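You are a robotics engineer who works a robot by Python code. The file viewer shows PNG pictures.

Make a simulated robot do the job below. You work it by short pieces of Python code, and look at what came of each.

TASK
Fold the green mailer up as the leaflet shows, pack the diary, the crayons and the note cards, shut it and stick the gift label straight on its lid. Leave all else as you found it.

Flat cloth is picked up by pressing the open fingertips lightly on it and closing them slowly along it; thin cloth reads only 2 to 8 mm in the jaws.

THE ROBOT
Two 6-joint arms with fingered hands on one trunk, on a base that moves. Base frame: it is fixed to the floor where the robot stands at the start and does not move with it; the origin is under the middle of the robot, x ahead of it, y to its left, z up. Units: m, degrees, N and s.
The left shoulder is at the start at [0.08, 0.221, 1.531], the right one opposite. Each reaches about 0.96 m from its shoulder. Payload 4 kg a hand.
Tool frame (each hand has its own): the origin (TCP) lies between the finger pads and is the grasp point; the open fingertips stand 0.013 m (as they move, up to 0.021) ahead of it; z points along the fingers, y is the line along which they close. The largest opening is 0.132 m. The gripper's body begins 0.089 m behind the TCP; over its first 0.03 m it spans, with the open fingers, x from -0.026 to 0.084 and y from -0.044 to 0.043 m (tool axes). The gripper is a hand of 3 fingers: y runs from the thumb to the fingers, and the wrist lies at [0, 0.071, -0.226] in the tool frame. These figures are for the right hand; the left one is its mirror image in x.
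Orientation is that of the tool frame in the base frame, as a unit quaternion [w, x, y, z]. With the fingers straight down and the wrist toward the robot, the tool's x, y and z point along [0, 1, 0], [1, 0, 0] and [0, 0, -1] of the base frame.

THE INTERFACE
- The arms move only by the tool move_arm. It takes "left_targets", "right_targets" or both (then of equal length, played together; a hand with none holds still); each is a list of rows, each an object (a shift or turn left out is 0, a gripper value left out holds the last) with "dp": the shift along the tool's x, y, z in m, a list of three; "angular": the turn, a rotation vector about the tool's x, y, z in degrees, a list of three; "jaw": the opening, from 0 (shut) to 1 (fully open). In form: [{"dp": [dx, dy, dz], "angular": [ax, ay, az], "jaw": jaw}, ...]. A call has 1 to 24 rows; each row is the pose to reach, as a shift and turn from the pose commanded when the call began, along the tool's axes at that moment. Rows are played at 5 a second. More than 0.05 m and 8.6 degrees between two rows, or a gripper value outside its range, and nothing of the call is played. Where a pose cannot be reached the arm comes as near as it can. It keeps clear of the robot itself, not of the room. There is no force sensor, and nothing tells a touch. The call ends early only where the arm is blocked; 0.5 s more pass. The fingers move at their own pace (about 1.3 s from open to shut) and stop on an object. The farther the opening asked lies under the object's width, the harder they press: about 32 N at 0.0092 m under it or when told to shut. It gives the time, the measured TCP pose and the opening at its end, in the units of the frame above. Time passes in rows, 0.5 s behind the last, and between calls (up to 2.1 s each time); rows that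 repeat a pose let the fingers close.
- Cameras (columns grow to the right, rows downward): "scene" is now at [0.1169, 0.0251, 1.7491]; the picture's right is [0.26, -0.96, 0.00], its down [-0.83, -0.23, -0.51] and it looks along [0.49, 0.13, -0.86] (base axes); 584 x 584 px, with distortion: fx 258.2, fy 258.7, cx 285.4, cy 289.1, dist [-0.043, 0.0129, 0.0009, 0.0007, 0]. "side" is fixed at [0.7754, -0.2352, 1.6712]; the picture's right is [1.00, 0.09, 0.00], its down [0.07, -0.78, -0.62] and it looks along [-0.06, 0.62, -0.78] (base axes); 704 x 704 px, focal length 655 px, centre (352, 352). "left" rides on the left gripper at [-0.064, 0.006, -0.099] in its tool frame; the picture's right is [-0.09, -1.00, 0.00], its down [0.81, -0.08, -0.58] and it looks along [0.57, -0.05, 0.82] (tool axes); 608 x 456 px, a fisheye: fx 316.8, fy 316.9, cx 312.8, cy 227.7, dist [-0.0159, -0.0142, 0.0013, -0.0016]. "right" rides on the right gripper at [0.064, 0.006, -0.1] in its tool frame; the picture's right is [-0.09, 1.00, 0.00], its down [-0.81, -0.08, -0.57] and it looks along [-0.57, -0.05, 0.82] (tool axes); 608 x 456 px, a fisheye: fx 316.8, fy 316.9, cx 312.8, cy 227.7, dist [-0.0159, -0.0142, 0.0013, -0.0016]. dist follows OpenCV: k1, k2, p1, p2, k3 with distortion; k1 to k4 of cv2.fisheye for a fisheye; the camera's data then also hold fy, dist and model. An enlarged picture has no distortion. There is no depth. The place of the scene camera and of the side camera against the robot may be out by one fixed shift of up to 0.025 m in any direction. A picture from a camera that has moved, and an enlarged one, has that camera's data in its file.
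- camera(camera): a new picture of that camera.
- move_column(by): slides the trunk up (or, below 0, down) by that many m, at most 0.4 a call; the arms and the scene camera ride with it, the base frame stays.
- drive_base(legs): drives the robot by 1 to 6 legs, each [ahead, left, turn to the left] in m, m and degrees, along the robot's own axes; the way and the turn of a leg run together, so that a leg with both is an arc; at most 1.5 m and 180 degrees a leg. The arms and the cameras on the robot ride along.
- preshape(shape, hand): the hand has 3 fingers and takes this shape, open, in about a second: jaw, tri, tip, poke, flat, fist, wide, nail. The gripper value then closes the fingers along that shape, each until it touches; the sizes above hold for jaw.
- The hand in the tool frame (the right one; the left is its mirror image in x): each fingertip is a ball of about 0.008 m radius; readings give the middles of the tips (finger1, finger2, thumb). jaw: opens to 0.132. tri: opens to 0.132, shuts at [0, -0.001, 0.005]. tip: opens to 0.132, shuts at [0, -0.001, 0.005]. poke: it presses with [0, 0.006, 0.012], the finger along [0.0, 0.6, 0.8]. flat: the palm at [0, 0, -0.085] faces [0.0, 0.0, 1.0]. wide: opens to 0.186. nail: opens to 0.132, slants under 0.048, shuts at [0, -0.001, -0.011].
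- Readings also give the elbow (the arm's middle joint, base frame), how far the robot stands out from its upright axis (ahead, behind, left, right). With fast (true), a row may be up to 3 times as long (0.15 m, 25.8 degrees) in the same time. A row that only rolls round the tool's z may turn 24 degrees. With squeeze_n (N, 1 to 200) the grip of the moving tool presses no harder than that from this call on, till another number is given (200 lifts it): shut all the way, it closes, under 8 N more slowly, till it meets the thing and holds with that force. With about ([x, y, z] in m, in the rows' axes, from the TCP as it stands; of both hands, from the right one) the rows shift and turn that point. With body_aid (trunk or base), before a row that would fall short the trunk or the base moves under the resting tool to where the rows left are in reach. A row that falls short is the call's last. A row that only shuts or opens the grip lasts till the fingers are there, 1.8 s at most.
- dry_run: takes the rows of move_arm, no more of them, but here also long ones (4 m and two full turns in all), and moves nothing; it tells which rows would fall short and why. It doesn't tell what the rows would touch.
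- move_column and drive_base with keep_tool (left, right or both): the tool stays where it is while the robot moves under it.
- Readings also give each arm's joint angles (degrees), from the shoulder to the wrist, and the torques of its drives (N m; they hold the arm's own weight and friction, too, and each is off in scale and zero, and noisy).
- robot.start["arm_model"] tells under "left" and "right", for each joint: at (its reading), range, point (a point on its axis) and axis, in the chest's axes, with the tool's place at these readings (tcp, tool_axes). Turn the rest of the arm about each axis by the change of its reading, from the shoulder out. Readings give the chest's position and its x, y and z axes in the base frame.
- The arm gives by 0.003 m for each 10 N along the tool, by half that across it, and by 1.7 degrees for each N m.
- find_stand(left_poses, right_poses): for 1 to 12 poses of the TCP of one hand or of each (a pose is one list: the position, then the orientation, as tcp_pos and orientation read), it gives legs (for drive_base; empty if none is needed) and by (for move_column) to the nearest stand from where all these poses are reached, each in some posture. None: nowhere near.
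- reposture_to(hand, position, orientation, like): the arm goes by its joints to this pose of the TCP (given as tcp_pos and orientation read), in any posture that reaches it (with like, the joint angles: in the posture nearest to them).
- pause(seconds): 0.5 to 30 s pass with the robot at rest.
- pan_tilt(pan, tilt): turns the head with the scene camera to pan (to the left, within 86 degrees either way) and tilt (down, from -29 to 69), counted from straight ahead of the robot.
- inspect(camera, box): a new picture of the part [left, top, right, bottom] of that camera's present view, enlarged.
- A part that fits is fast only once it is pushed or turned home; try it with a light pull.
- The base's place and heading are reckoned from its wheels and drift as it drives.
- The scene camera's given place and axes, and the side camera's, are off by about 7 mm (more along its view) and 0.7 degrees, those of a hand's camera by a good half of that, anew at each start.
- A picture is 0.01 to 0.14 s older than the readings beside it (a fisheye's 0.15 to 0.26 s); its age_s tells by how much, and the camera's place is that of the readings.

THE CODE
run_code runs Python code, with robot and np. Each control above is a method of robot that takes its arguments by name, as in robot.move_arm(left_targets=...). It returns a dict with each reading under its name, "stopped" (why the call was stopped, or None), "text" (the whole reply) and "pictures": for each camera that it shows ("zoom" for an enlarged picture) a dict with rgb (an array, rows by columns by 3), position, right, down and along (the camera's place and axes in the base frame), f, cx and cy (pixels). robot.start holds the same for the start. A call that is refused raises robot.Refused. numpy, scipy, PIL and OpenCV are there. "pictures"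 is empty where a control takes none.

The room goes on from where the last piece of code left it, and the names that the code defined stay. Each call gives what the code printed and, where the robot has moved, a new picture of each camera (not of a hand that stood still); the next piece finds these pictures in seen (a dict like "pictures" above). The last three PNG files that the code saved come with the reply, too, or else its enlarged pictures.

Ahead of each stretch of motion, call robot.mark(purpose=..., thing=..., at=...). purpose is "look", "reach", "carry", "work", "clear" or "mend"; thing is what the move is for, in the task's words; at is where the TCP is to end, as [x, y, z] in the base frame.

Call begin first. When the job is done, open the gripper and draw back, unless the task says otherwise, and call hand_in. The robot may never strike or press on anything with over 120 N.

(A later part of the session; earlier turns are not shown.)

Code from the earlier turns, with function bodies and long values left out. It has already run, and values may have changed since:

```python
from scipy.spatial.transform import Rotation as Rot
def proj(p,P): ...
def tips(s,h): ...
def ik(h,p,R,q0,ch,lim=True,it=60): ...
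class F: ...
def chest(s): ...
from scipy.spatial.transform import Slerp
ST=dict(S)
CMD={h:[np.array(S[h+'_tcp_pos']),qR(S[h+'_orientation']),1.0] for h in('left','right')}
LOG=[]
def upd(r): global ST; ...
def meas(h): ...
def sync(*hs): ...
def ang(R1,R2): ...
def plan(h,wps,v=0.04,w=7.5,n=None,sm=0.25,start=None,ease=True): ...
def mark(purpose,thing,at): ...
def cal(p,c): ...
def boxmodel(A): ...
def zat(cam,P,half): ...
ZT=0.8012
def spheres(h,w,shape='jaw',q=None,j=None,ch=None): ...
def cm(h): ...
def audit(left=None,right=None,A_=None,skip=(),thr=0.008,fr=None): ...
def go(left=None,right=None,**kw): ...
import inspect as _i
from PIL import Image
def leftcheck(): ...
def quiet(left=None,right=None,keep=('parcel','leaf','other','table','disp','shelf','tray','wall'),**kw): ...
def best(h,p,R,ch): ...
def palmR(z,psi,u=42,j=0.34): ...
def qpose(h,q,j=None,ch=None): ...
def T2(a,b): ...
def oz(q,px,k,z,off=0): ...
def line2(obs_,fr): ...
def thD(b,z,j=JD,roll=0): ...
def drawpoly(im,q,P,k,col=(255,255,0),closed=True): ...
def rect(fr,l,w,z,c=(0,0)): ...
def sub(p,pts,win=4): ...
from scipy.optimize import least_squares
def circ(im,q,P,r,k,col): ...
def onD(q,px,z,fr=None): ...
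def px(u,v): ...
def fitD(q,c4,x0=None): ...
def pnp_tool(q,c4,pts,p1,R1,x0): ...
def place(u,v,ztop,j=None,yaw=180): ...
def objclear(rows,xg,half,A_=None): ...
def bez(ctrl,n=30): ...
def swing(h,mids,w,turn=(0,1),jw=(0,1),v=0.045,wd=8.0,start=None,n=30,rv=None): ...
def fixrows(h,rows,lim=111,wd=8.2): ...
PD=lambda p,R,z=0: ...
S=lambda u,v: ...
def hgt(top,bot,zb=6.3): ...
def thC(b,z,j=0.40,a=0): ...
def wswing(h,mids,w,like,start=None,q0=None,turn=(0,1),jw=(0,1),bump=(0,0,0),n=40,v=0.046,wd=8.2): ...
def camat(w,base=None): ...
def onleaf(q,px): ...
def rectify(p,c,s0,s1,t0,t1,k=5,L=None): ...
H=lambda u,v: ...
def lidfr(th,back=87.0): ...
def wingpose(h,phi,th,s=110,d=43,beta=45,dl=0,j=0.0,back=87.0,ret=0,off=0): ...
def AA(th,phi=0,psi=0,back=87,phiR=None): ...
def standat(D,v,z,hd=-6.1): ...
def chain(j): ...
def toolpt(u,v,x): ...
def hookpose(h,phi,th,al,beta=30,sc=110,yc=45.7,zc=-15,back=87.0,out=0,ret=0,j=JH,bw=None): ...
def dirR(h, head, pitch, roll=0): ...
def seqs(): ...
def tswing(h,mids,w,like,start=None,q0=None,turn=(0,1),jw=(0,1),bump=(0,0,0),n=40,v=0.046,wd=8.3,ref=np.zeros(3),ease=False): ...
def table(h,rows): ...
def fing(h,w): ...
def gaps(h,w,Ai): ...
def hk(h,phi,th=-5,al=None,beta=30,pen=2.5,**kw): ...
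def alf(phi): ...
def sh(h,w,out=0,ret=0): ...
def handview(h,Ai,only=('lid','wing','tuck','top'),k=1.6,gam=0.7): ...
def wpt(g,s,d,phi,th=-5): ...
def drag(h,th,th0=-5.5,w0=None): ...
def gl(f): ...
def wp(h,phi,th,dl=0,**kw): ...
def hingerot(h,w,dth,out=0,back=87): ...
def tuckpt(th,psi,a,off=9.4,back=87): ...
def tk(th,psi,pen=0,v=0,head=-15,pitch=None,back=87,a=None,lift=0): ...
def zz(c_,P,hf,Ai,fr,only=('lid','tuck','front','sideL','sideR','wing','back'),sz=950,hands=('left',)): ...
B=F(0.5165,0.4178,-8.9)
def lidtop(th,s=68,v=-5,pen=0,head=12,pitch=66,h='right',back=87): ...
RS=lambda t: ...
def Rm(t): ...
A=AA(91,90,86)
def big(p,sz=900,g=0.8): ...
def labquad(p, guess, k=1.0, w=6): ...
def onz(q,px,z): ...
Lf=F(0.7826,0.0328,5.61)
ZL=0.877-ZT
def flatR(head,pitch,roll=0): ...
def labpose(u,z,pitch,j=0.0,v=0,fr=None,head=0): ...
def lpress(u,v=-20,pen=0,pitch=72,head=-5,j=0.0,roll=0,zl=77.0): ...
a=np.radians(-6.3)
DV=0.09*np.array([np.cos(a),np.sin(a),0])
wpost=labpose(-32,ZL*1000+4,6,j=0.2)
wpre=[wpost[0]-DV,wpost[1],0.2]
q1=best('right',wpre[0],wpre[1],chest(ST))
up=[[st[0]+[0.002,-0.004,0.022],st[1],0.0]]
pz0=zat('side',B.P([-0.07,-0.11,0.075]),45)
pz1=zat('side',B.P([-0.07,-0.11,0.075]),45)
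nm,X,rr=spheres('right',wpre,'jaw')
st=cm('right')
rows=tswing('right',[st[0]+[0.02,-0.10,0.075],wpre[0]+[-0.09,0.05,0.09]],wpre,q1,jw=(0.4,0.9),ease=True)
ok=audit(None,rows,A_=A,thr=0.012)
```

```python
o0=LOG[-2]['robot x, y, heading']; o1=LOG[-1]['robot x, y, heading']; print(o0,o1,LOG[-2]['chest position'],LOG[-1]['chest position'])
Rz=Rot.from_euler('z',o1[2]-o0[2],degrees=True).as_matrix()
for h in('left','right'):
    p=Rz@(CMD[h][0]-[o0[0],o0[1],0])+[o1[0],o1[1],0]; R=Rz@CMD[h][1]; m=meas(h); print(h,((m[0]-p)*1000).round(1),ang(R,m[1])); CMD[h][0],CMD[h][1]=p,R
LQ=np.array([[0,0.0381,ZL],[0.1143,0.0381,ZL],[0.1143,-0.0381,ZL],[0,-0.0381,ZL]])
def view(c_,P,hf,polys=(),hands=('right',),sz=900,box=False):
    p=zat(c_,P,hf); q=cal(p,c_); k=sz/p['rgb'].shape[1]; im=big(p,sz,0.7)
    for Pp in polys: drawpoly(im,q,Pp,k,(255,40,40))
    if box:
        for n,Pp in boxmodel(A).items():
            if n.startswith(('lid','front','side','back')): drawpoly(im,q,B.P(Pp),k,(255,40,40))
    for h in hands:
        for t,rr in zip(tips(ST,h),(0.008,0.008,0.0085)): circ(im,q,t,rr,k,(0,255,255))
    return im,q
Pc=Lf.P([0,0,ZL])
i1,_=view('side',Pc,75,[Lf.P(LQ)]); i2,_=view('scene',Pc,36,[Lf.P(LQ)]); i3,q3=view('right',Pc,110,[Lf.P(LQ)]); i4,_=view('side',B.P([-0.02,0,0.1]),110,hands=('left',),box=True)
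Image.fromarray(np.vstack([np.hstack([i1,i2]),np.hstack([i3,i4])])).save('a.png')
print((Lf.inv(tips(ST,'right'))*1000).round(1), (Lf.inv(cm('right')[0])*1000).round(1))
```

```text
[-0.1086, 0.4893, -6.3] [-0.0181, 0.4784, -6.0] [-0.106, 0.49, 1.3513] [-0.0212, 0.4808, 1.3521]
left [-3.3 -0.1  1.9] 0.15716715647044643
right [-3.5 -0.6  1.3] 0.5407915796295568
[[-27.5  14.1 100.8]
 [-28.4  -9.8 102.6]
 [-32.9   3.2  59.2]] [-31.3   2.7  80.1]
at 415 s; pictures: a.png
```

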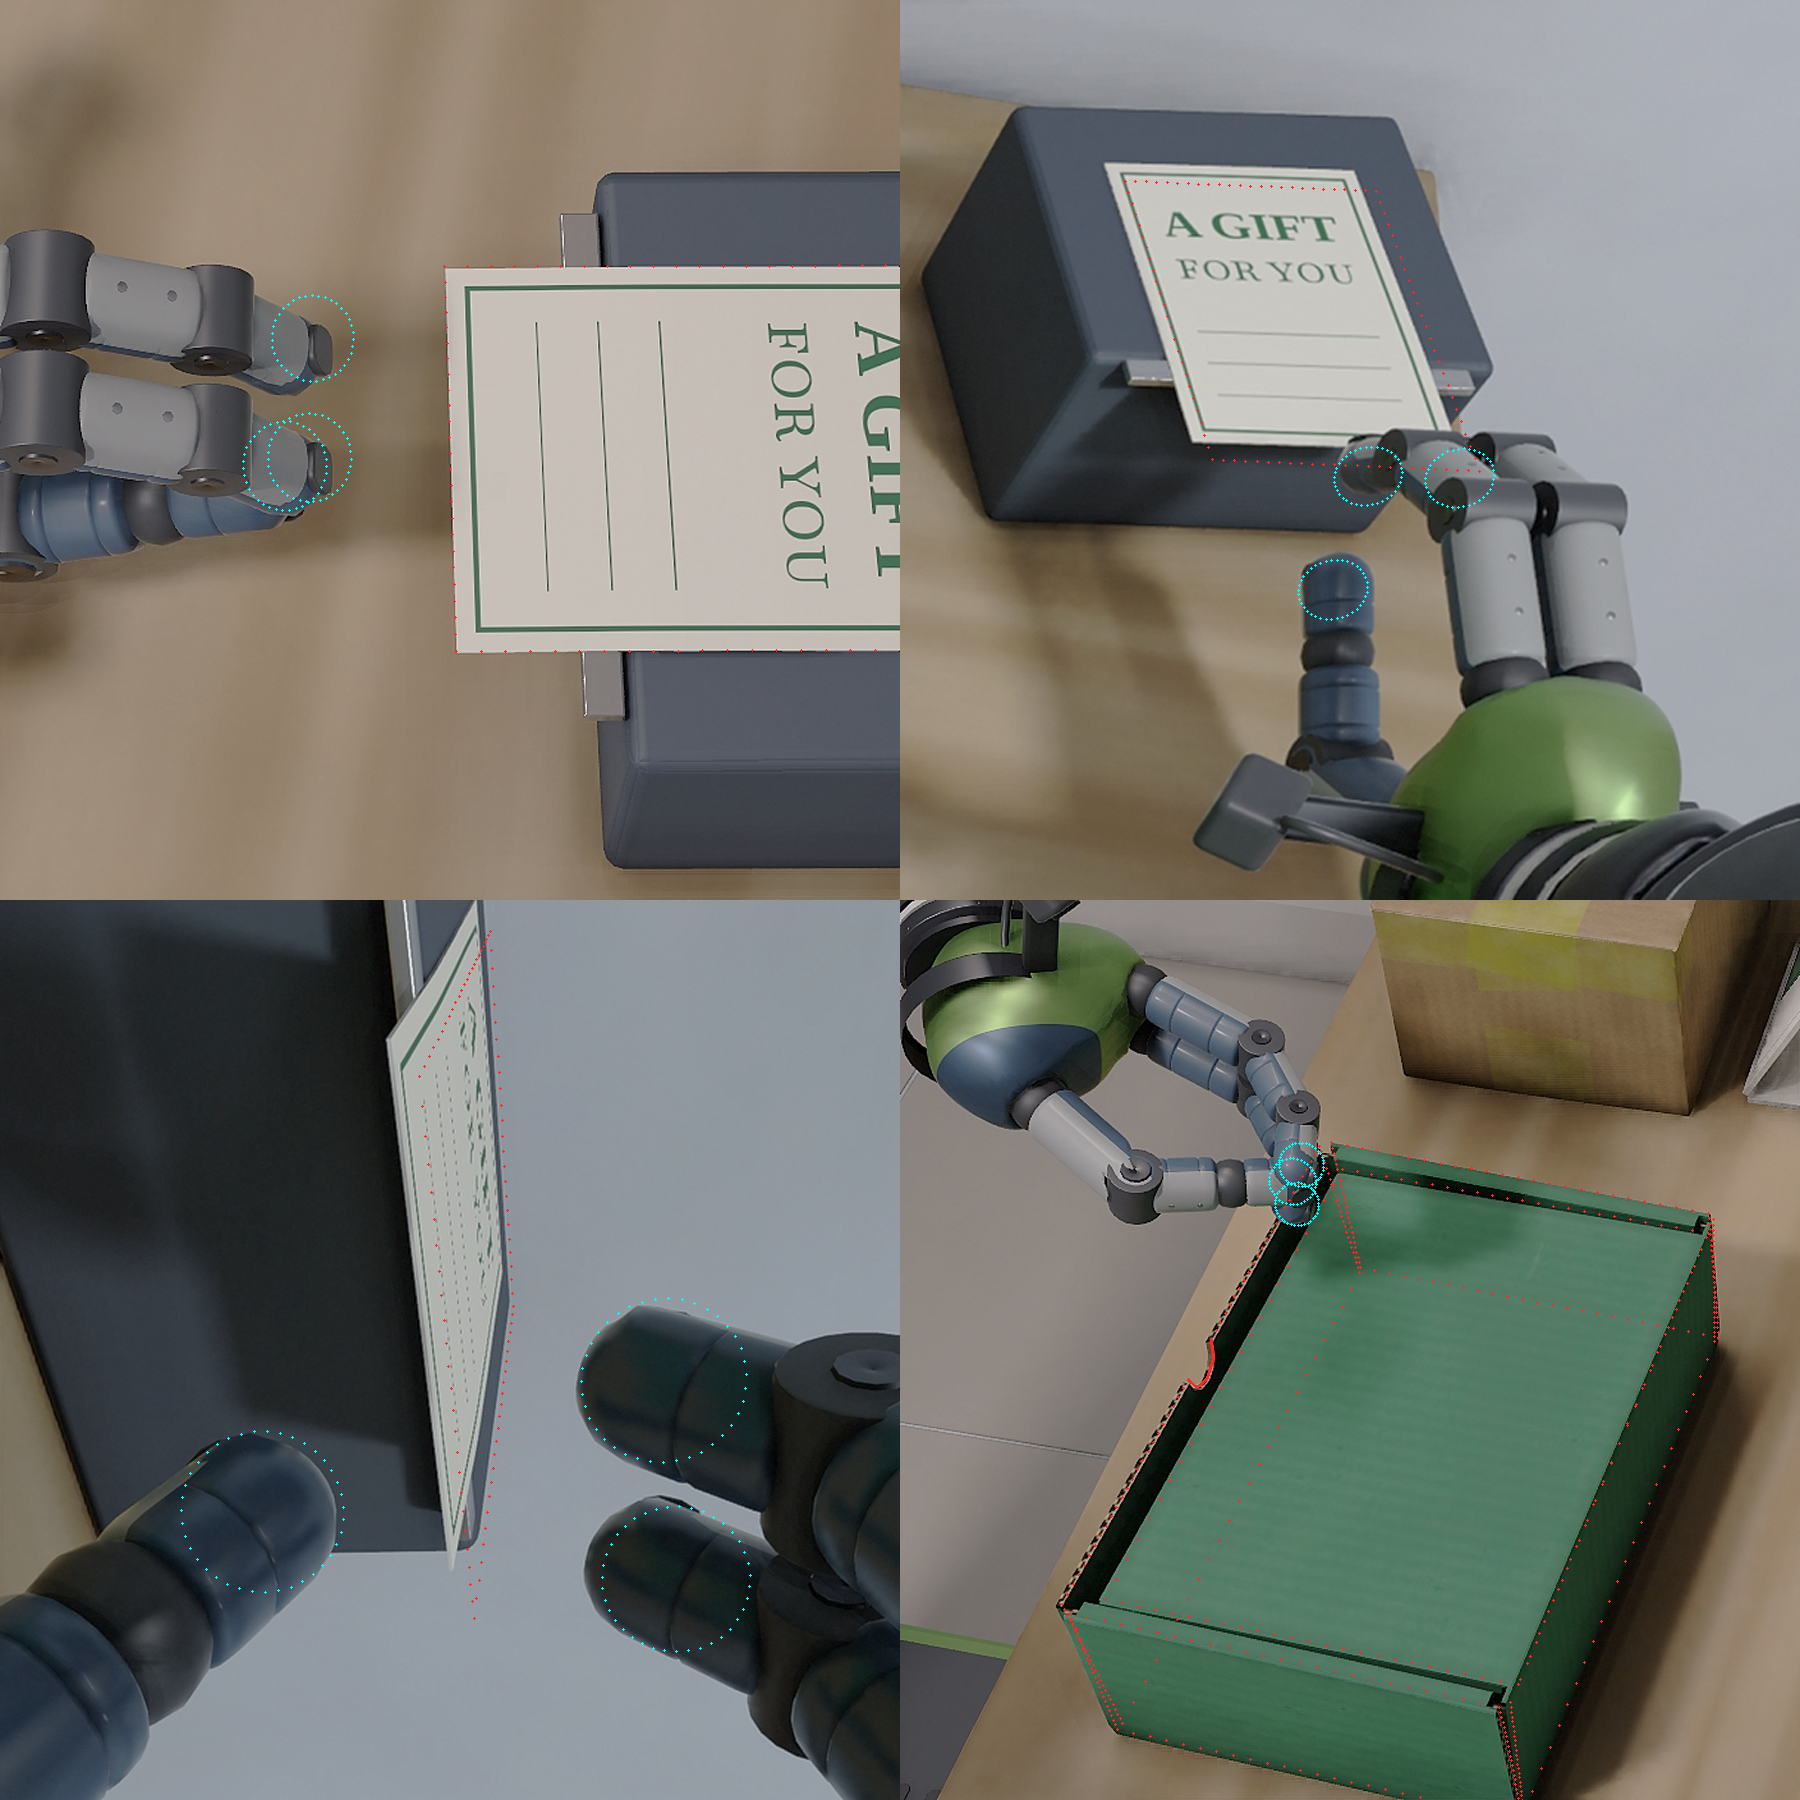

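```python
ph=zat('right',Pc,125); qh=cal(ph,'right'); ps=zat('scene',Pc,36); qs=cal(ps,'scene')
print(ph['rgb'].shape,proj(qh,Lf.P(LQ)).round(0))
Image.fromarray(big(ph,1400,0.6)).save('a.png')
k=900/q3['rgb'].shape[1]
obs_h=(np.array([[387,138],[452,670]])+0.5)/k-0.5; obs_s=(np.array([[1193-900,442],[1105-900,163],[1354-900,170]])+0.5)/(900/ps['rgb'].shape[1])-0.5
def f(x): 
    P=Lf.P(LQ+x/1000); return np.r_[(proj(q3,P[[0,3]])-obs_h).ravel()]
s=least_squares(f,np.zeros(3)); print('hand',s.x.round(1),s.fun.round(1))
for dz in(0,-2,-4):
    def f(x): P=Lf.P(LQ+np.r_[x,dz]/1000); return (proj(qs,P[[0,1,2]])-obs_s).ravel()
    s=least_squares(f,np.zeros(2)); print('scene',dz,s.x.round(1),s.fun.round(1))
```

```text
(608, 608, 3) [[286. 155.]
 [327.  72.]
 [340. 286.]
 [317. 465.]]
hand [ 8.8  2.5 -4.4] [ 1.3 -0.2 -1.8  0.2]
scene 0 [7.7 4.4] [-1.2 -1.8  0.5  0.1  0.8  1.9]
scene -2 [9.8 2.9] [-1.1 -2.1  0.7  0.3  0.5  2.1]
scene -4 [11.9  1.4] [-1.1 -2.4  0.9  0.5  0.2  2.3]
at 415 s; pictures: a.png
```

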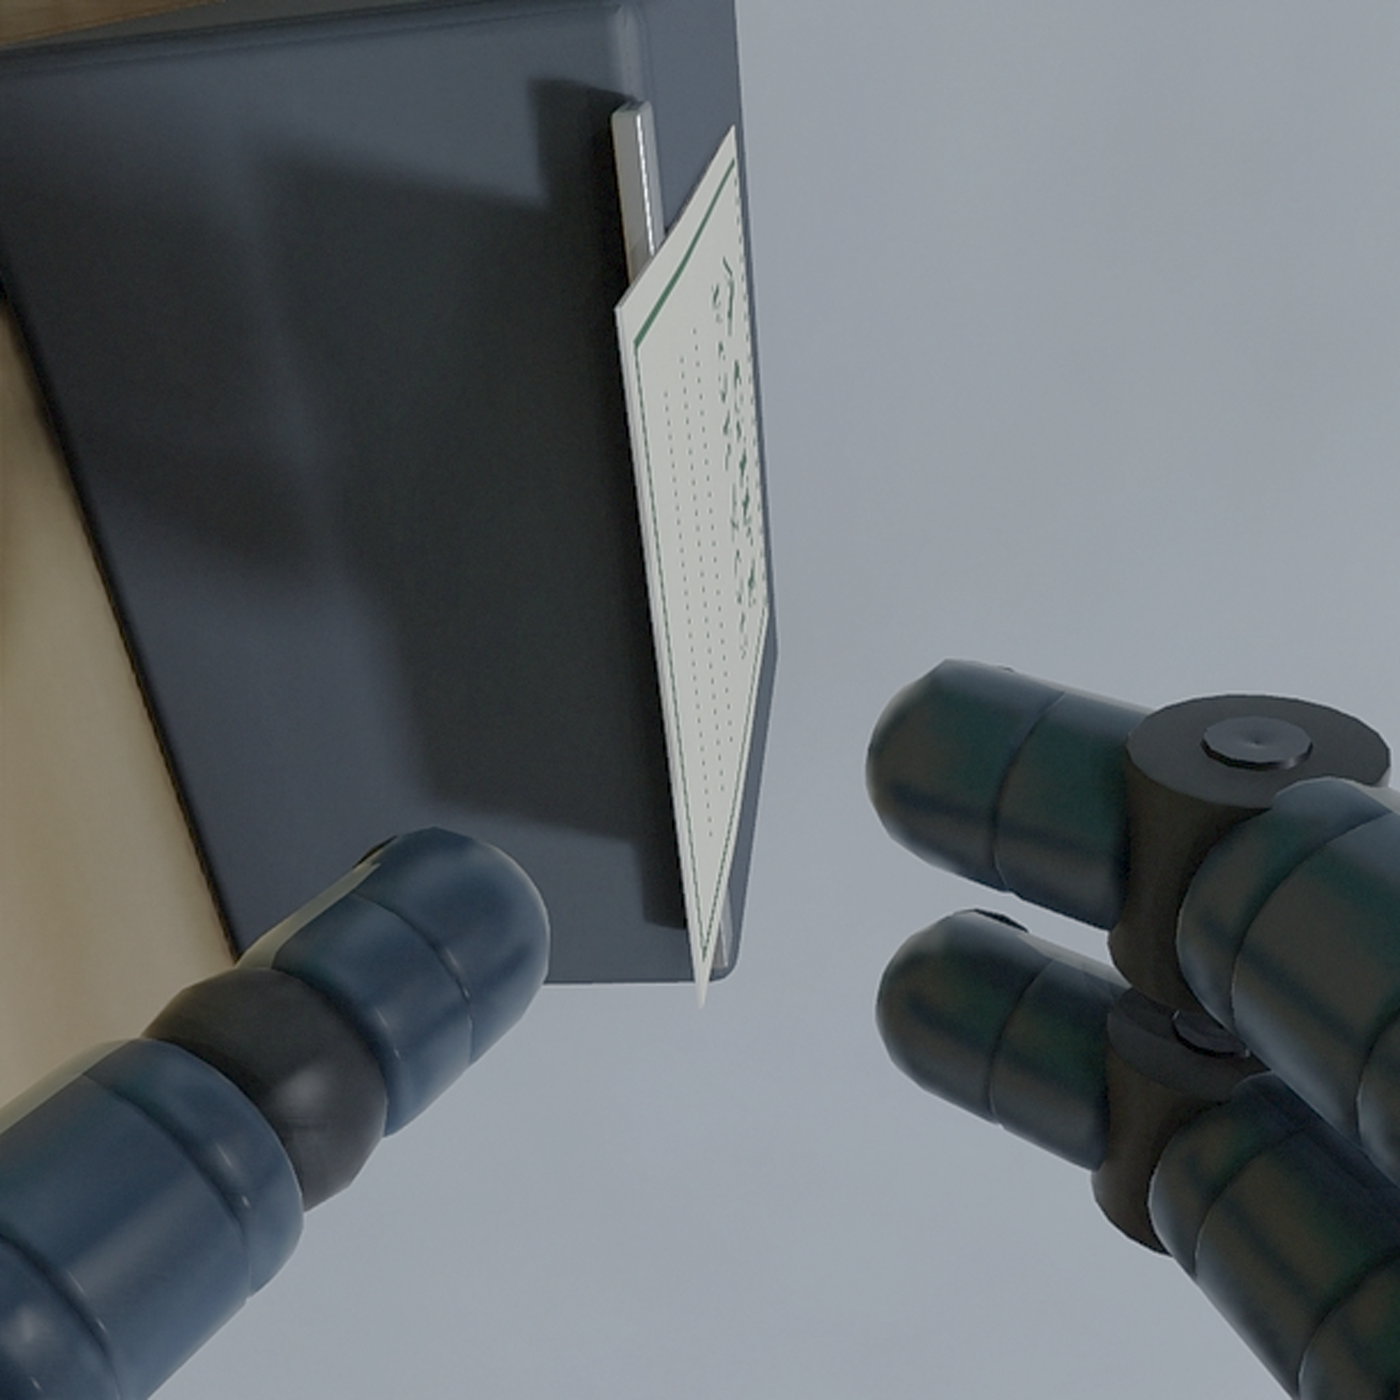

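```python
for h in('left','right'): CMD[h][0]=meas(h)[0]
Lf2=F(*Lf.P([0.006,0.0025,0])[:2],5.61); ZL2=ZL*1000-3.3
wg=labpose(11.5,ZL2,4,j=0.13,fr=Lf2)
rows=plan('right',[labpose(-8,ZL2+0.5,4.5,j=0.16,fr=Lf2),wg],n=3)+[[wg[0],wg[1],0.0]]
for r_ in rows: print((Lf2.inv(r_[0])*1000).round(1),r_[2])
ok=audit(None,rows,A_=A,thr=0.012)
mark('reach','gift label',wg[0])
r=go(None,rows,squeeze_n=16)
Pc=Lf2.P([0.03,0,ZL])
i1,_=view('side',Pc,75,[],hands=()); i3,q3=view('right',Lf2.P([0.02,0,ZL]),150,[],hands=())
Image.fromarray(np.hstack([i1,i3])).save('a.png'); print(ST['right_fingertips'])
```

```text
[-28.7  -0.   78.1] 0.18369515652243765
[-4.1 -0.  73.1] 0.1493956164838841
[ 8.5  0.  72.7] 0.13
[ 8.5  0.  72.7] 0.0
right 4 rows; min margin 31 err 0.0 min elbow 33.0 max step 12.0 end [ 18.  41.  33.  35. -37. -51.]
  near (mm,row): {'r:ttip/label': (1, 3), 'r:ftip/label': (-4, 3), 'r:ttip/disp': (1, 3), 'r:ftip/disp': (1, 3), 'r:fing/label': (6, 3), 'r:thumb/label': (7, 3), 'r:fing/disp': (15, 3), 'r:thumb/disp': (13, 3)}
right B [ 338.8 -333.5   73. ] err(mm,B) [ 2.9 -0.4  0.3] ang 0.7 open 0.0006 q [ 17.  41.  33.  35. -37. -50.] tq [-0.2 18.8  7.3 -0.   0.  -0.1]
   tips B [[341.4, -320.8, 80.6], [347.3, -344.0, 81.0], [341.0, -333.0, 68.2]]
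[[0.0117, 0.0079, 0.0051], [-0.0122, 0.0085, 0.0051], [-0.0001, -0.0046, 0.0026]]
at 417 s; pictures: scene, right, side, a.png
```

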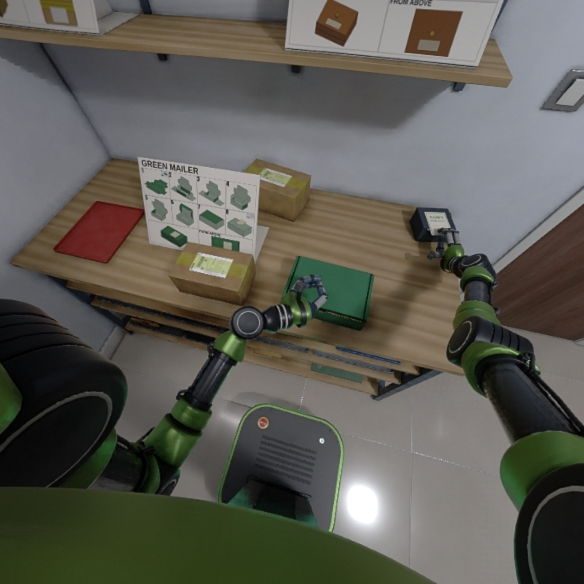

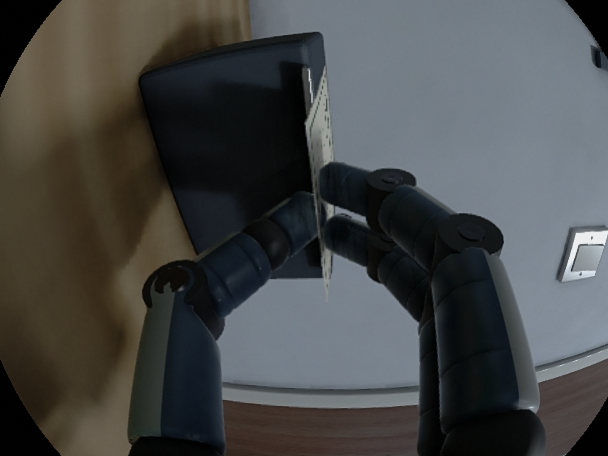

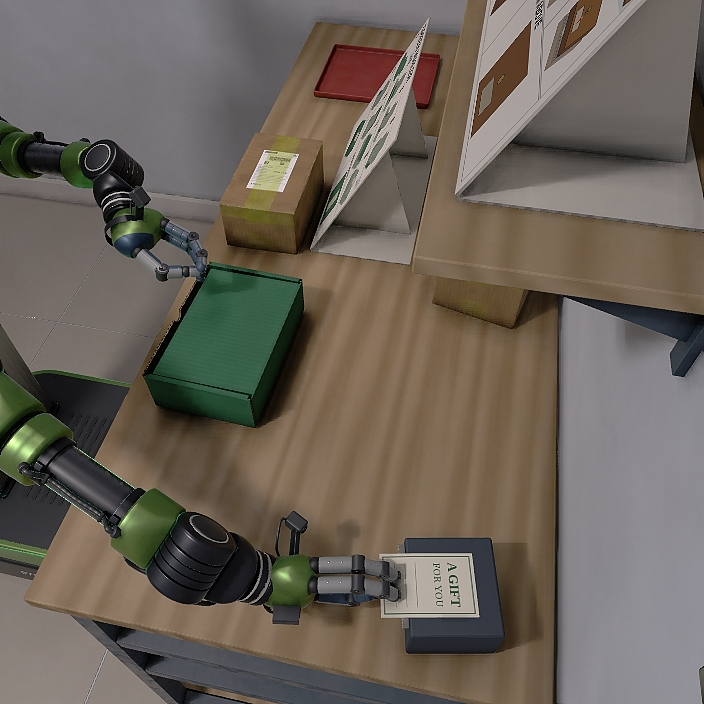

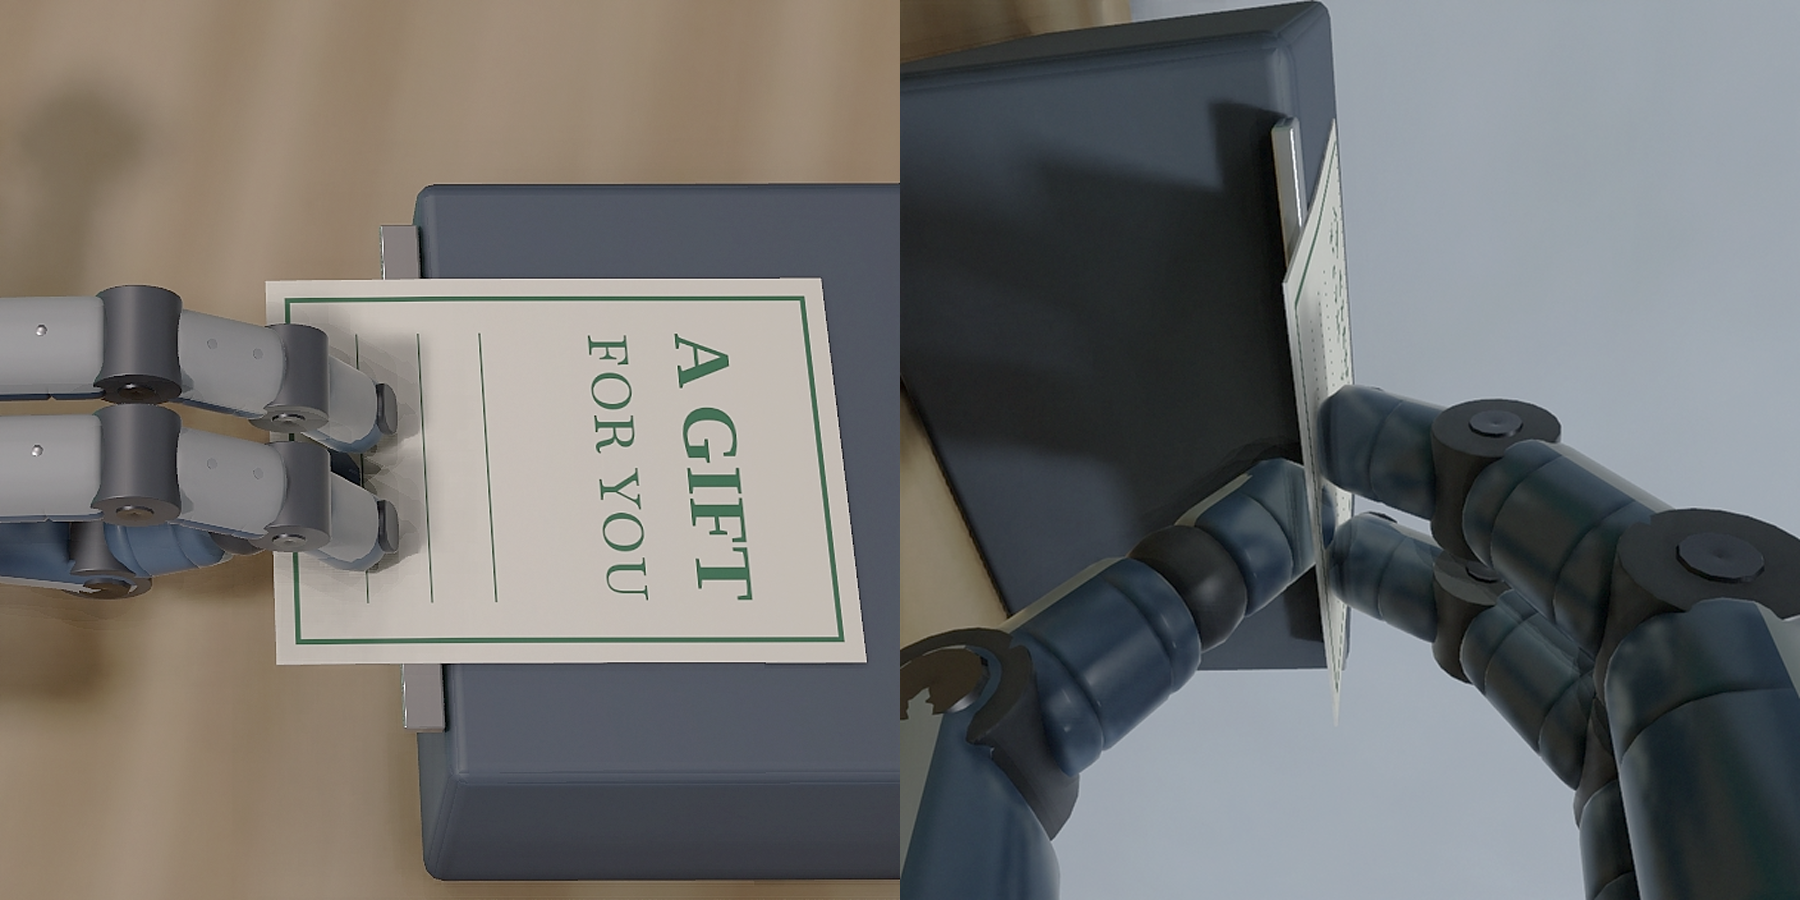

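```python
rows=[labpose(11.3,ZL2+3,6,fr=Lf2),labpose(11.5,ZL2+8,9,fr=Lf2),labpose(12.5,ZL2+14,12,fr=Lf2),labpose(14,ZL2+20,15,fr=Lf2)]
ok=audit(None,rows,A_=A,thr=0.0)
mark('work','gift label',rows[-1][0])
r=go(None,rows)
i1,_=view('side',Pc,75,[],hands=()); i3,q3=view('right',Lf2.P([0.02,0,ZL+0.01]),150,[],hands=())
Image.fromarray(np.hstack([i1,i3])).save('a.png'); print(ST['right_fingertips'])
```

```text
right 4 rows; min margin 36 err 0.0 min elbow 38.0 max step 5.0 end [ 17.  41.  44.  19. -55. -35.]
  near (mm,row): {'r:ttip/label': (-9, 2), 'r:ftip/label': (-2, 0), 'r:thumb/label': (-9, 2)}
right B [ 339.  -333.8   92.3] err(mm,B) [ 0.6 -1.3 -1. ] ang 0.64 open 0.0005 q [ 16.  41.  43.  20. -54. -35.] tq [-0.3 22.1  9.2  0.1  0.7 -0.1]
   tips B [[342.6, -320.5, 97.9], [348.8, -344.3, 97.2], [340.3, -333.5, 87.2]]
[[0.0121, 0.0071, 0.005], [-0.0125, 0.0066, 0.0054], [-0.0001, -0.0046, 0.0026]]
at 419 s; pictures: scene, right, side, a.png
```

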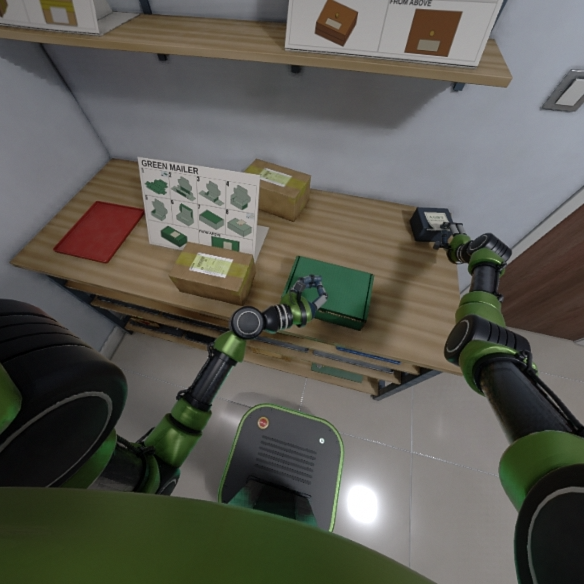

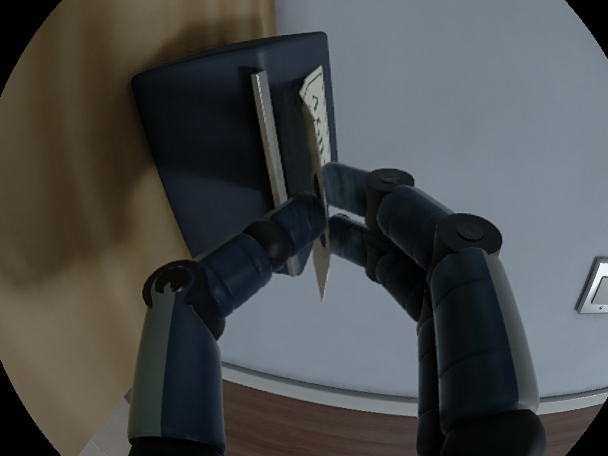

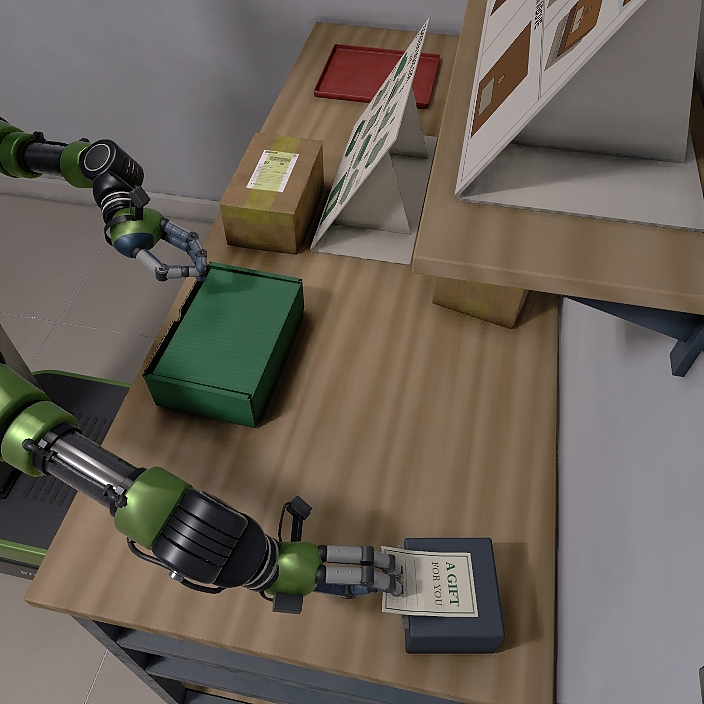

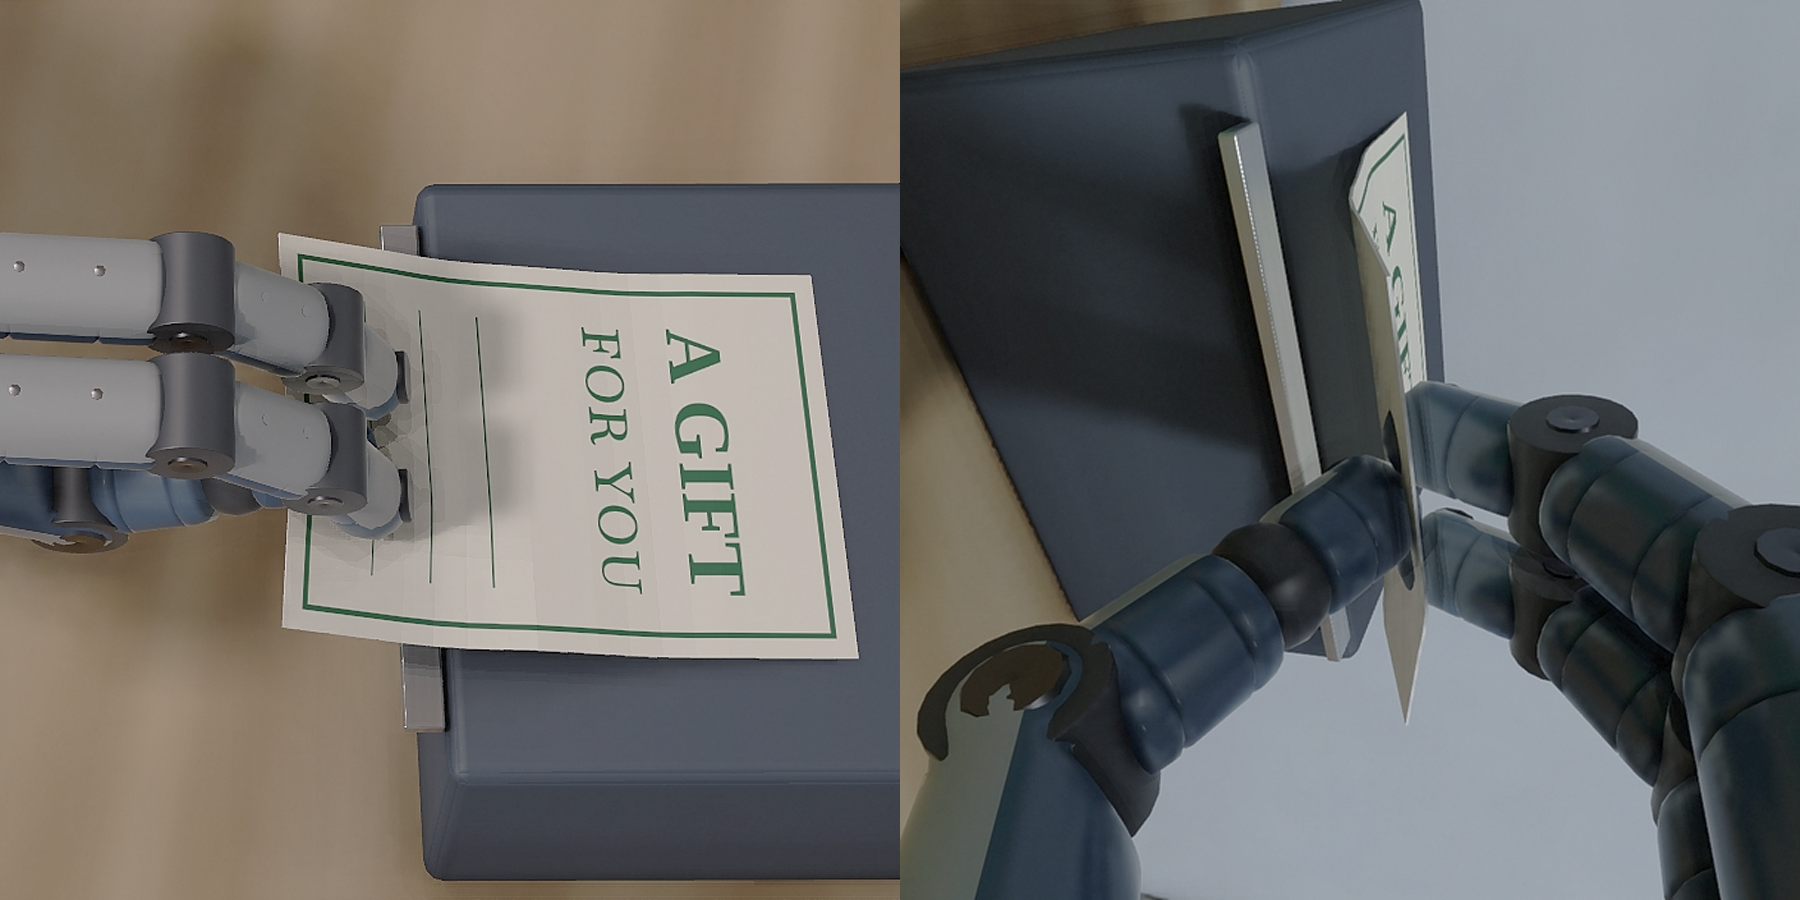

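```python
st=cm('right'); wc=labpose(12,188,10,v=-20,fr=B)
qe=best('right',wc[0],wc[1],chest(ST)); print(qe.round())
Rr=tswing('right',[st[0]+[0.015,0,0.13],st[0]+[-0.10,0.14,0.13],wc[0]+[0.03,-0.12,0.015]],wc,qe,v=0.04,ease=True)
wl=lpress(45,v=100,zl=140,pitch=70); ql=best('left',wl[0],wl[1],chest(ST)); print(ql.round(),ST['left_joint angles'])
L=tswing('left',[cm('left')[0]+[0.03,0.04,0.015]],wl,ql,ease=True)
table('right',Rr); table('left',L)
quiet(L,Rr,keep=('lid','tuck','wing','side','front','back','other','parcel','leaf','shelf','table','disp'),thr=0.02,A_=A)
```

```text
[-38.  -4.   0. 122. -25. -86.  36.]
[  -7.   18.    0.  107. -139.  101.  -81.] [-14.5, -22.2, 0.0, 122.6, 64.4, -49.0, 35.0]
[ 340. -332.  108.] [ 16.  39.  48.  18. -56. -33.] 76 0.0
[ 339. -327.  146.] [ 15.  36.  59.  15. -58. -28.] 79 0.0
[ 329. -314.  183.] [ 13.  32.  69.  12. -60. -23.] 83 0.0
[ 307. -293.  207.] [ 11.  27.  80.   8. -62. -18.] 85 0.0
[ 277. -268.  217.] [  8.  22.  89.   5. -65. -13.] 87 0.0
[ 245. -244.  220.] [  5.  17.  97.   2. -67.  -8.] 87 0.0
[ 213. -222.  218.] [  1.  12. 104.  -1. -69.  -2.] 86 0.0
[ 179. -200.  216.] [ -2.   8. 109.  -5. -72.   3.] 86 0.0
[ 146. -178.  213.] [ -6.   4. 115.  -8. -74.   8.] 85 0.0
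[ 113. -155.  209.] [-11.  -0. 119. -11. -76.  13.] 84 0.0
[  83. -129.  205.] [-17.  -3. 122. -14. -78.  18.] 83 0.0
[  56. -100.  200.] [-23.  -5. 124. -18. -81.  24.] 82 0.0
[ 33. -67. 195.] [-30.  -6. 124. -21. -83.  29.] 81 0.0
[ 15. -34. 190.] [-36.  -5. 123. -24. -85.  34.] 80 0.0
[  9. -20. 189.] [-38.  -4. 122. -25. -86.  36.] 80 0.0
[-45.  33. 154.] [-16. -23. 123.  62. -47.  34.] 76 0.0
[-44.  36. 155.] [-18. -23. 123.  56. -43.  31.] 80 0.0
[-42.  38. 155.] [-20. -24. 122.  51. -39.  27.] 84 0.0
[-40.  41. 156.] [-22. -24. 121.  45. -35.  24.] 88 0.0
[-38.  44. 157.] [-23. -24. 120.  40. -31.  21.] 92 0.0
[-36.  46. 158.] [-24. -24. 118.  34. -27.  18.] 97 0.0
[-34.  48. 158.] [-25. -24. 116.  29. -23.  15.] 101 0.0
[-32.  51. 159.] [-25. -23. 114.  24. -19.  12.] 106 0.0
[-30.  53. 159.] [-25. -23. 111.  19. -15.   9.] 110 0.0
[-28.  55. 160.] [-24. -22. 109.  14. -11.   6.] 114 0.0
[-26.  57. 160.] [-23. -21. 107.   9.  -8.   3.] 117 0.0
[-23.  59. 160.] [-21. -21. 104.   4.  -4.   0.] 120 0.0
[-21.  61. 161.] [-20. -20. 102.  -1.   0.  -3.] 122 0.0
[-18.  63. 161.] [-18. -19. 100.  -7.   4.  -5.] 124 0.0
[-16.  64. 161.] [-15. -18.  98. -12.   8.  -8.] 125 0.0
[-13.  66. 161.] [-13. -17.  96. -17.  11. -11.] 125 0.0
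[-11.  68. 161.] [-11. -15.  95. -22.  15. -14.] 124 0.0
[ -8.  69. 161.] [ -8. -14.  93. -27.  19. -17.] 123 0.0
[ -6.  71. 161.] [ -5. -13.  92. -32.  22. -20.] 121 0.0
[ -3.  72. 161.] [ -3. -12.  92. -37.  26. -22.] 118 0.0
[ -0.  73. 161.] [ -1. -11.  91. -42.  30. -25.] 114 0.0
[  2.  75. 161.] [  2.  -9.  91. -47.  33. -28.] 110 0.0
[  5.  76. 161.] [  4.  -8.  91. -51.  37. -31.] 106 0.0
[  7.  77. 161.] [  5.  -7.  91. -56.  40. -33.] 101 0.0
[ 10.  78. 161.] [  7.  -5.  92. -61.  44. -36.] 96 0.0
[ 12.  79. 160.] [  8.  -4.  93. -65.  47. -39.] 91 0.0
[ 15.  80. 160.] [  9.  -3.  94. -70.  50. -41.] 85 0.0
[ 17.  81. 160.] [  9.  -1.  95. -74.  54. -44.] 80 0.0
[ 20.  82. 160.] [ 10.   0.  96. -78.  57. -46.] 74 0.0
[ 22.  83. 160.] [ 10.   1.  97. -83.  60. -49.] 69 0.0
[ 25.  84. 159.] [ 10.   3.  99. -87.  63. -51.] 63 0.0
[ 27.  84. 159.] [  9.   4. 100. -92.  67. -54.] 58 0.0
[ 30.  85. 159.] [  8.   6. 102. -96.  70. -56.] 52 0.0
[ 32.  86. 158.] [   7.    7.  103. -101.   73.  -59.] 47 0.0
[ 35.  87. 158.] [   6.    8.  105. -105.   77.  -62.] 42 0.0
[ 38.  87. 158.] [   5.   10.  106. -110.   80.  -64.] 37 0.0
[ 41.  88. 157.] [   3.   11.  107. -115.   84.  -67.] 32 0.0
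[ 44.  89. 157.] [   1.   12.  107. -120.   88.  -70.] 28 0.0
[ 47.  89. 156.] [  -1.   14.  108. -125.   92.  -73.] 24 0.0
[ 50.  90. 156.] [  -4.   16.  108. -131.   96.  -76.] 22 0.0
[ 53.  91. 155.] [  -6.   17.  107. -136.  100.  -79.] 20 0.0
[ 55.  91. 155.] [  -7.   18.  107. -139.  101.  -81.] 20 0.0
left 42 rows; min margin 14 err 0.0 min elbow 91.0 max step 6.0 end [  -7.   18.  107. -139.  101.  -81.]
right 15 rows; min margin 23 err 0.0 min elbow 48.0 max step 11.0 end [-38.  -4. 122. -25. -86.  36.]
  near {'r:ttip/disp': (15, 0), 'r:thumb/disp': (19, 0), 'r:ftip/disp': (31, 0), 'l:thumb/front': (0, 11), 'l:palm/front': (-22, 14), 'l:thumb/lid': (0, 13), 'l:thumb/tuck': (0, 13), 'l:palm/lid': (-16, 14), 'l:palm/tuck': (-16, 14), 'l:palm/wingL': (-14, 15), 'l:palm/sideL': (-21, 15), 'l:cam/front': (-16, 17), 'l:thumb/wingL': (2, 15), 'l:fing/other': (31, 14), 'r:cam/other': (31, 14), 'l:thumb/sideL': (3, 16), 'l:wrist/front': (14, 16), 'l:cam/lid': (-6, 18), 'l:cam/tuck': (-16, 18), 'l:wrist/sideL': (16, 16), 'l:cam/wingL': (-12, 19), 'l:cam/sideL': (-16, 20), 'l:wrist/parcel': (-37, 24), 'l:palm/parcel': (32, 23), 'l:arm/parcel': (9, 26)}
DRY: left hand would fall short: row 14 (row 14: joint 6 at its end (1 is at the shoulder); short by 0.003 m and 224.0 degrees; another posture of the arm reaches the last pose; with body_aid the robot looks for a place from which the rows are in reach)
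left fingertips at the last pose, as now bent (base frame): [[0.596, 0.497, 0.956], [0.574, 0.502, 0.949], [0.584, 0.5, 0.955]]
right fingertips at the last pose, as now bent (base frame): [[0.534, 0.408, 0.997], [0.53, 0.385, 0.996], [0.527, 0.397, 0
at 419 s; pictures: scene, side
```

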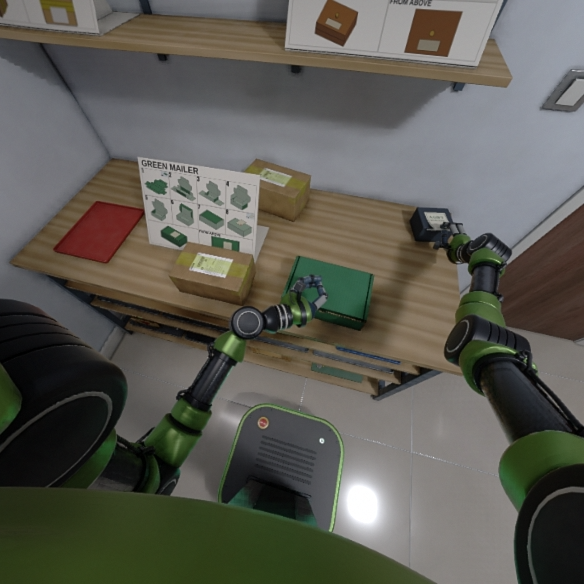

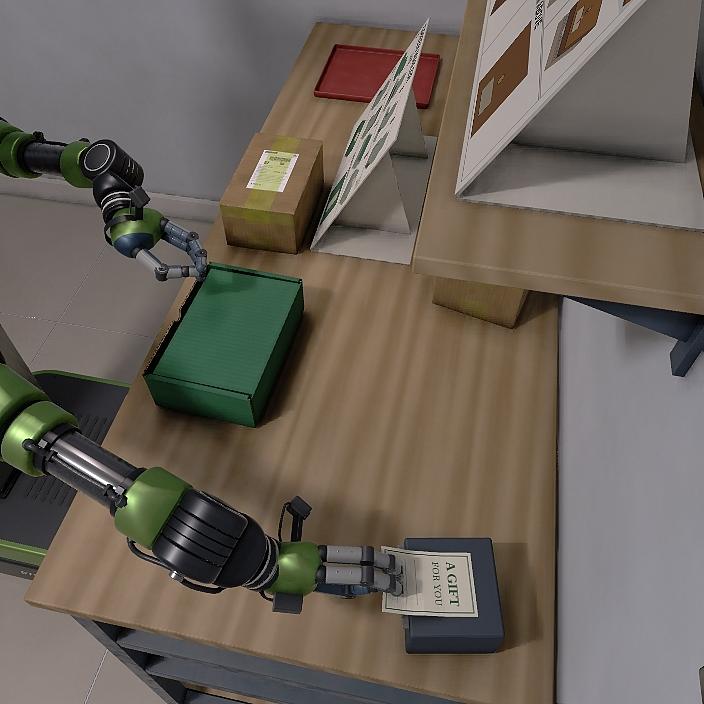

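```python
Rr=tswing('right',[st[0]+[0.012,0,0.10],st[0]+[-0.10,0.14,0.10],wc[0]+[0.03,-0.12,0.004]],wc,qe,v=0.04,ease=True)
wl=lpress(48,v=105,zl=125,pitch=64,head=-10); ql=ik('left',wl[0],wl[1],[-7,18,0,107,41,-101,99],chest(ST),lim=False)[0]; print(ql.round())
L=tswing('left',[cm('left')[0]+[0.035,0.04,0.01]],wl,ql,ease=True)
table('right',Rr); table('left',L)
ok=quiet(L,Rr,keep=('lid','tuck','wing','side','front','back','other','parcel','leaf','shelf','table','disp'),thr=0.02,A_=A); print(ok)
```

```text
[ -6.  15.   0. 107.  44. -99.  89.]
[ 339. -332.  103.] [ 16.  40.  47.  18. -55. -34.] 76 0.0
[ 338. -327.  134.] [ 15.  37.  56.  16. -57. -30.] 79 0.0
[ 324. -311.  166.] [ 13.  31.  69.  12. -60. -24.] 82 0.0
[ 298. -287.  184.] [ 11.  26.  80.   9. -62. -19.] 84 0.0
[ 268. -262.  191.] [  8.  20.  89.   6. -64. -13.] 85 0.0
[ 236. -238.  193.] [  4.  15.  96.   2. -67.  -8.] 85 0.0
[ 203. -216.  193.] [  1.  10. 103.  -1. -69.  -3.] 84 0.0
[ 169. -194.  193.] [ -3.   6. 109.  -5. -72.   3.] 84 0.0
[ 136. -172.  193.] [ -7.   2. 114.  -8. -74.   8.] 83 0.0
[ 104. -148.  192.] [-12.  -1. 118. -11. -76.  14.] 82 0.0
[  75. -121.  192.] [-18.  -4. 121. -15. -79.  19.] 81 0.0
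[ 49. -90. 191.] [-25.  -5. 123. -18. -81.  25.] 81 0.0
[ 27. -57. 190.] [-32.  -6. 124. -22. -84.  30.] 80 0.0
[ 13. -29. 189.] [-37.  -5. 123. -24. -86.  34.] 80 0.0
[  9. -20. 189.] [-38.  -4. 122. -25. -86.  36.] 80 0.0
[-38.  43. 155.] [-12. -20. 124.  62. -55.  42.] 71 0.0
[-18.  62. 156.] [ -7. -15. 124.  57. -66.  53.] 63 0.0
[  2.  75. 154.] [ -5.  -8. 123.  53. -75.  64.] 55 0.0
[ 20.  84. 151.] [ -4.  -1. 120.  50. -83.  72.] 46 0.0
[ 36.  90. 147.] [ -5.   5. 116.  47. -90.  80.] 38 0.0
[ 50.  94. 143.] [ -5.  12. 110.  45. -96.  87.] 30 0.0
[ 56.  95. 141.] [ -6.  15. 107.  44. -99.  89.] 26 0.0
left 7 rows; min margin 16 err 0.0 min elbow 107.0 max step 12.0 end [ -6.  15. 107.  44. -99.  89.]
right 15 rows; min margin 23 err 0.0 min elbow 47.0 max step 12.0 end [-38.  -4. 122. -25. -86.  36.]
  near {'r:ttip/disp': (11, 0), 'r:fing/disp': (39, 0), 'r:thumb/disp': (16, 0), 'r:ftip/disp': (26, 0)}
True
at 419 s; pictures: scene, side
```

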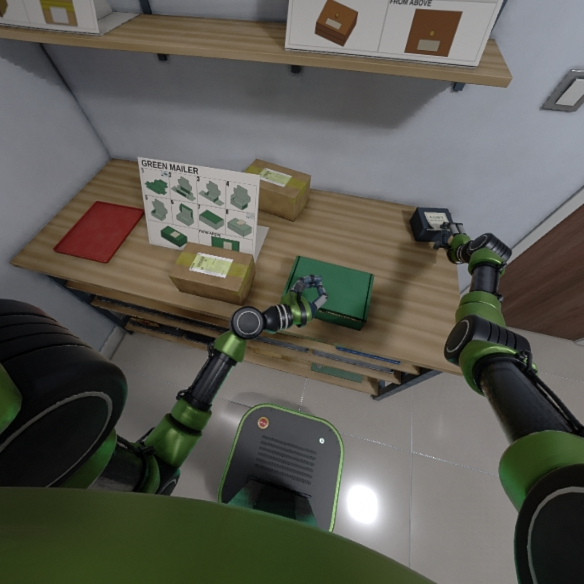

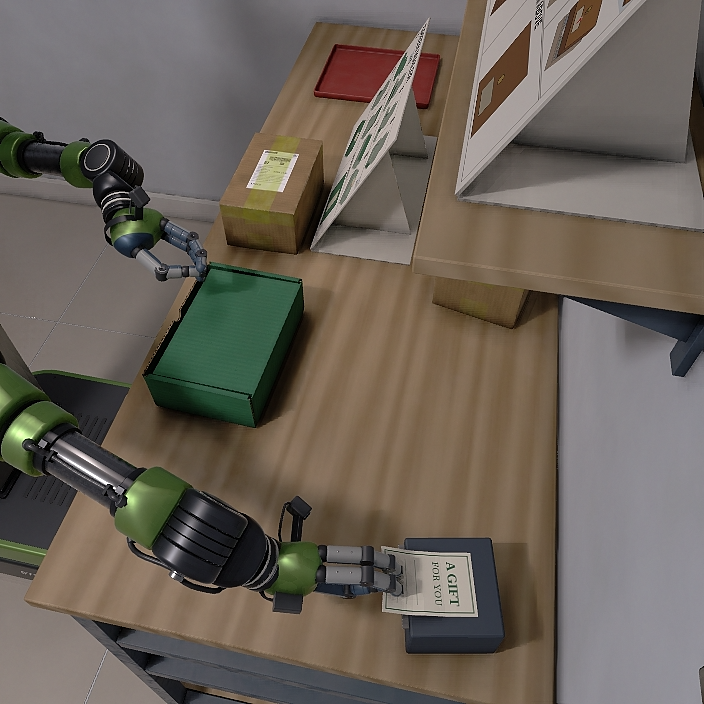

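```python
def mixw(a,b,t): return [a[0]+(b[0]-a[0])*t,Slerp([0,1],Rot.from_matrix([a[1],b[1]]))(t).as_matrix(),b[2]]
R2=[Rr[0],mixw(Rr[0],Rr[1],0.55),mixw(Rr[1],Rr[2],0.25)]+Rr[2:]
L2=[cm('left')]*4+tswing('left',[cm('left')[0]+[0.035,0.04,0.01]],wl,ql,ease=True,wd=6.0,v=0.03)
print(len(R2),len(L2))
if audit(L2,R2,A_=A,thr=0.012):
    mark('carry','gift label',wc[0])
    r=go(L2,R2)
    Pc=B.P([0.03,-0.02,0.13])
    i1,_=view('side',Pc,90,[],hands=('left','right'),box=True); i2,_=view('scene',Pc,60,[],hands=('left','right'),box=True)
    Image.fromarray(np.hstack([i1,i2])).save('a.png'); print(ST['right_fingertips'])
```

```text
16 14
left 14 rows; min margin 16 err 0.0 min elbow 107.0 max step 8.0 end [ -6.  15. 107.  44. -99.  89.]
right 16 rows; min margin 23 err 0.0 min elbow 47.0 max step 11.0 end [-38.  -4. 122. -25. -86.  36.]
  near (mm,row): {'r:ttip/disp': (11, 0), 'r:thumb/disp': (16, 0), 'r:ttip/label': (8, 0), 'r:thumb/label': (-2, 0)}
left B [ 55.2  95.5 140.7] err(mm,B) [-0.7  0.  -0.3] ang 0.36 open 0.0 q [ -6.  15. 107.  44. -99.  89.] tq [ 2.4 12.4  8.8  0.6  0.4  0. ]
   tips B [[67.4, 93.7, 143.5], [45.7, 97.0, 133.3], [55.1, 95.4, 140.8]]
right B [ 11.2 -19.1 188.6] err(mm,B) [2.1 0.9 0.1] ang 0.88 open 0.0009 q [-38.  -4. 122. -25. -86.  37.] tq [-0.3  8.2  8.4 -0.7  0.7 -0.1]
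   tips B [[16.8, -7.3, 195.4], [16.7, -31.4, 194.9], [13.0, -19.2, 183.6]]
[[0.0119, 0.0076, 0.0042], [-0.0122, 0.0072, 0.0045], [-0.0001, -0.0046, 0.0026]]
at 423 s; pictures: scene, right, left, side, a.png
```

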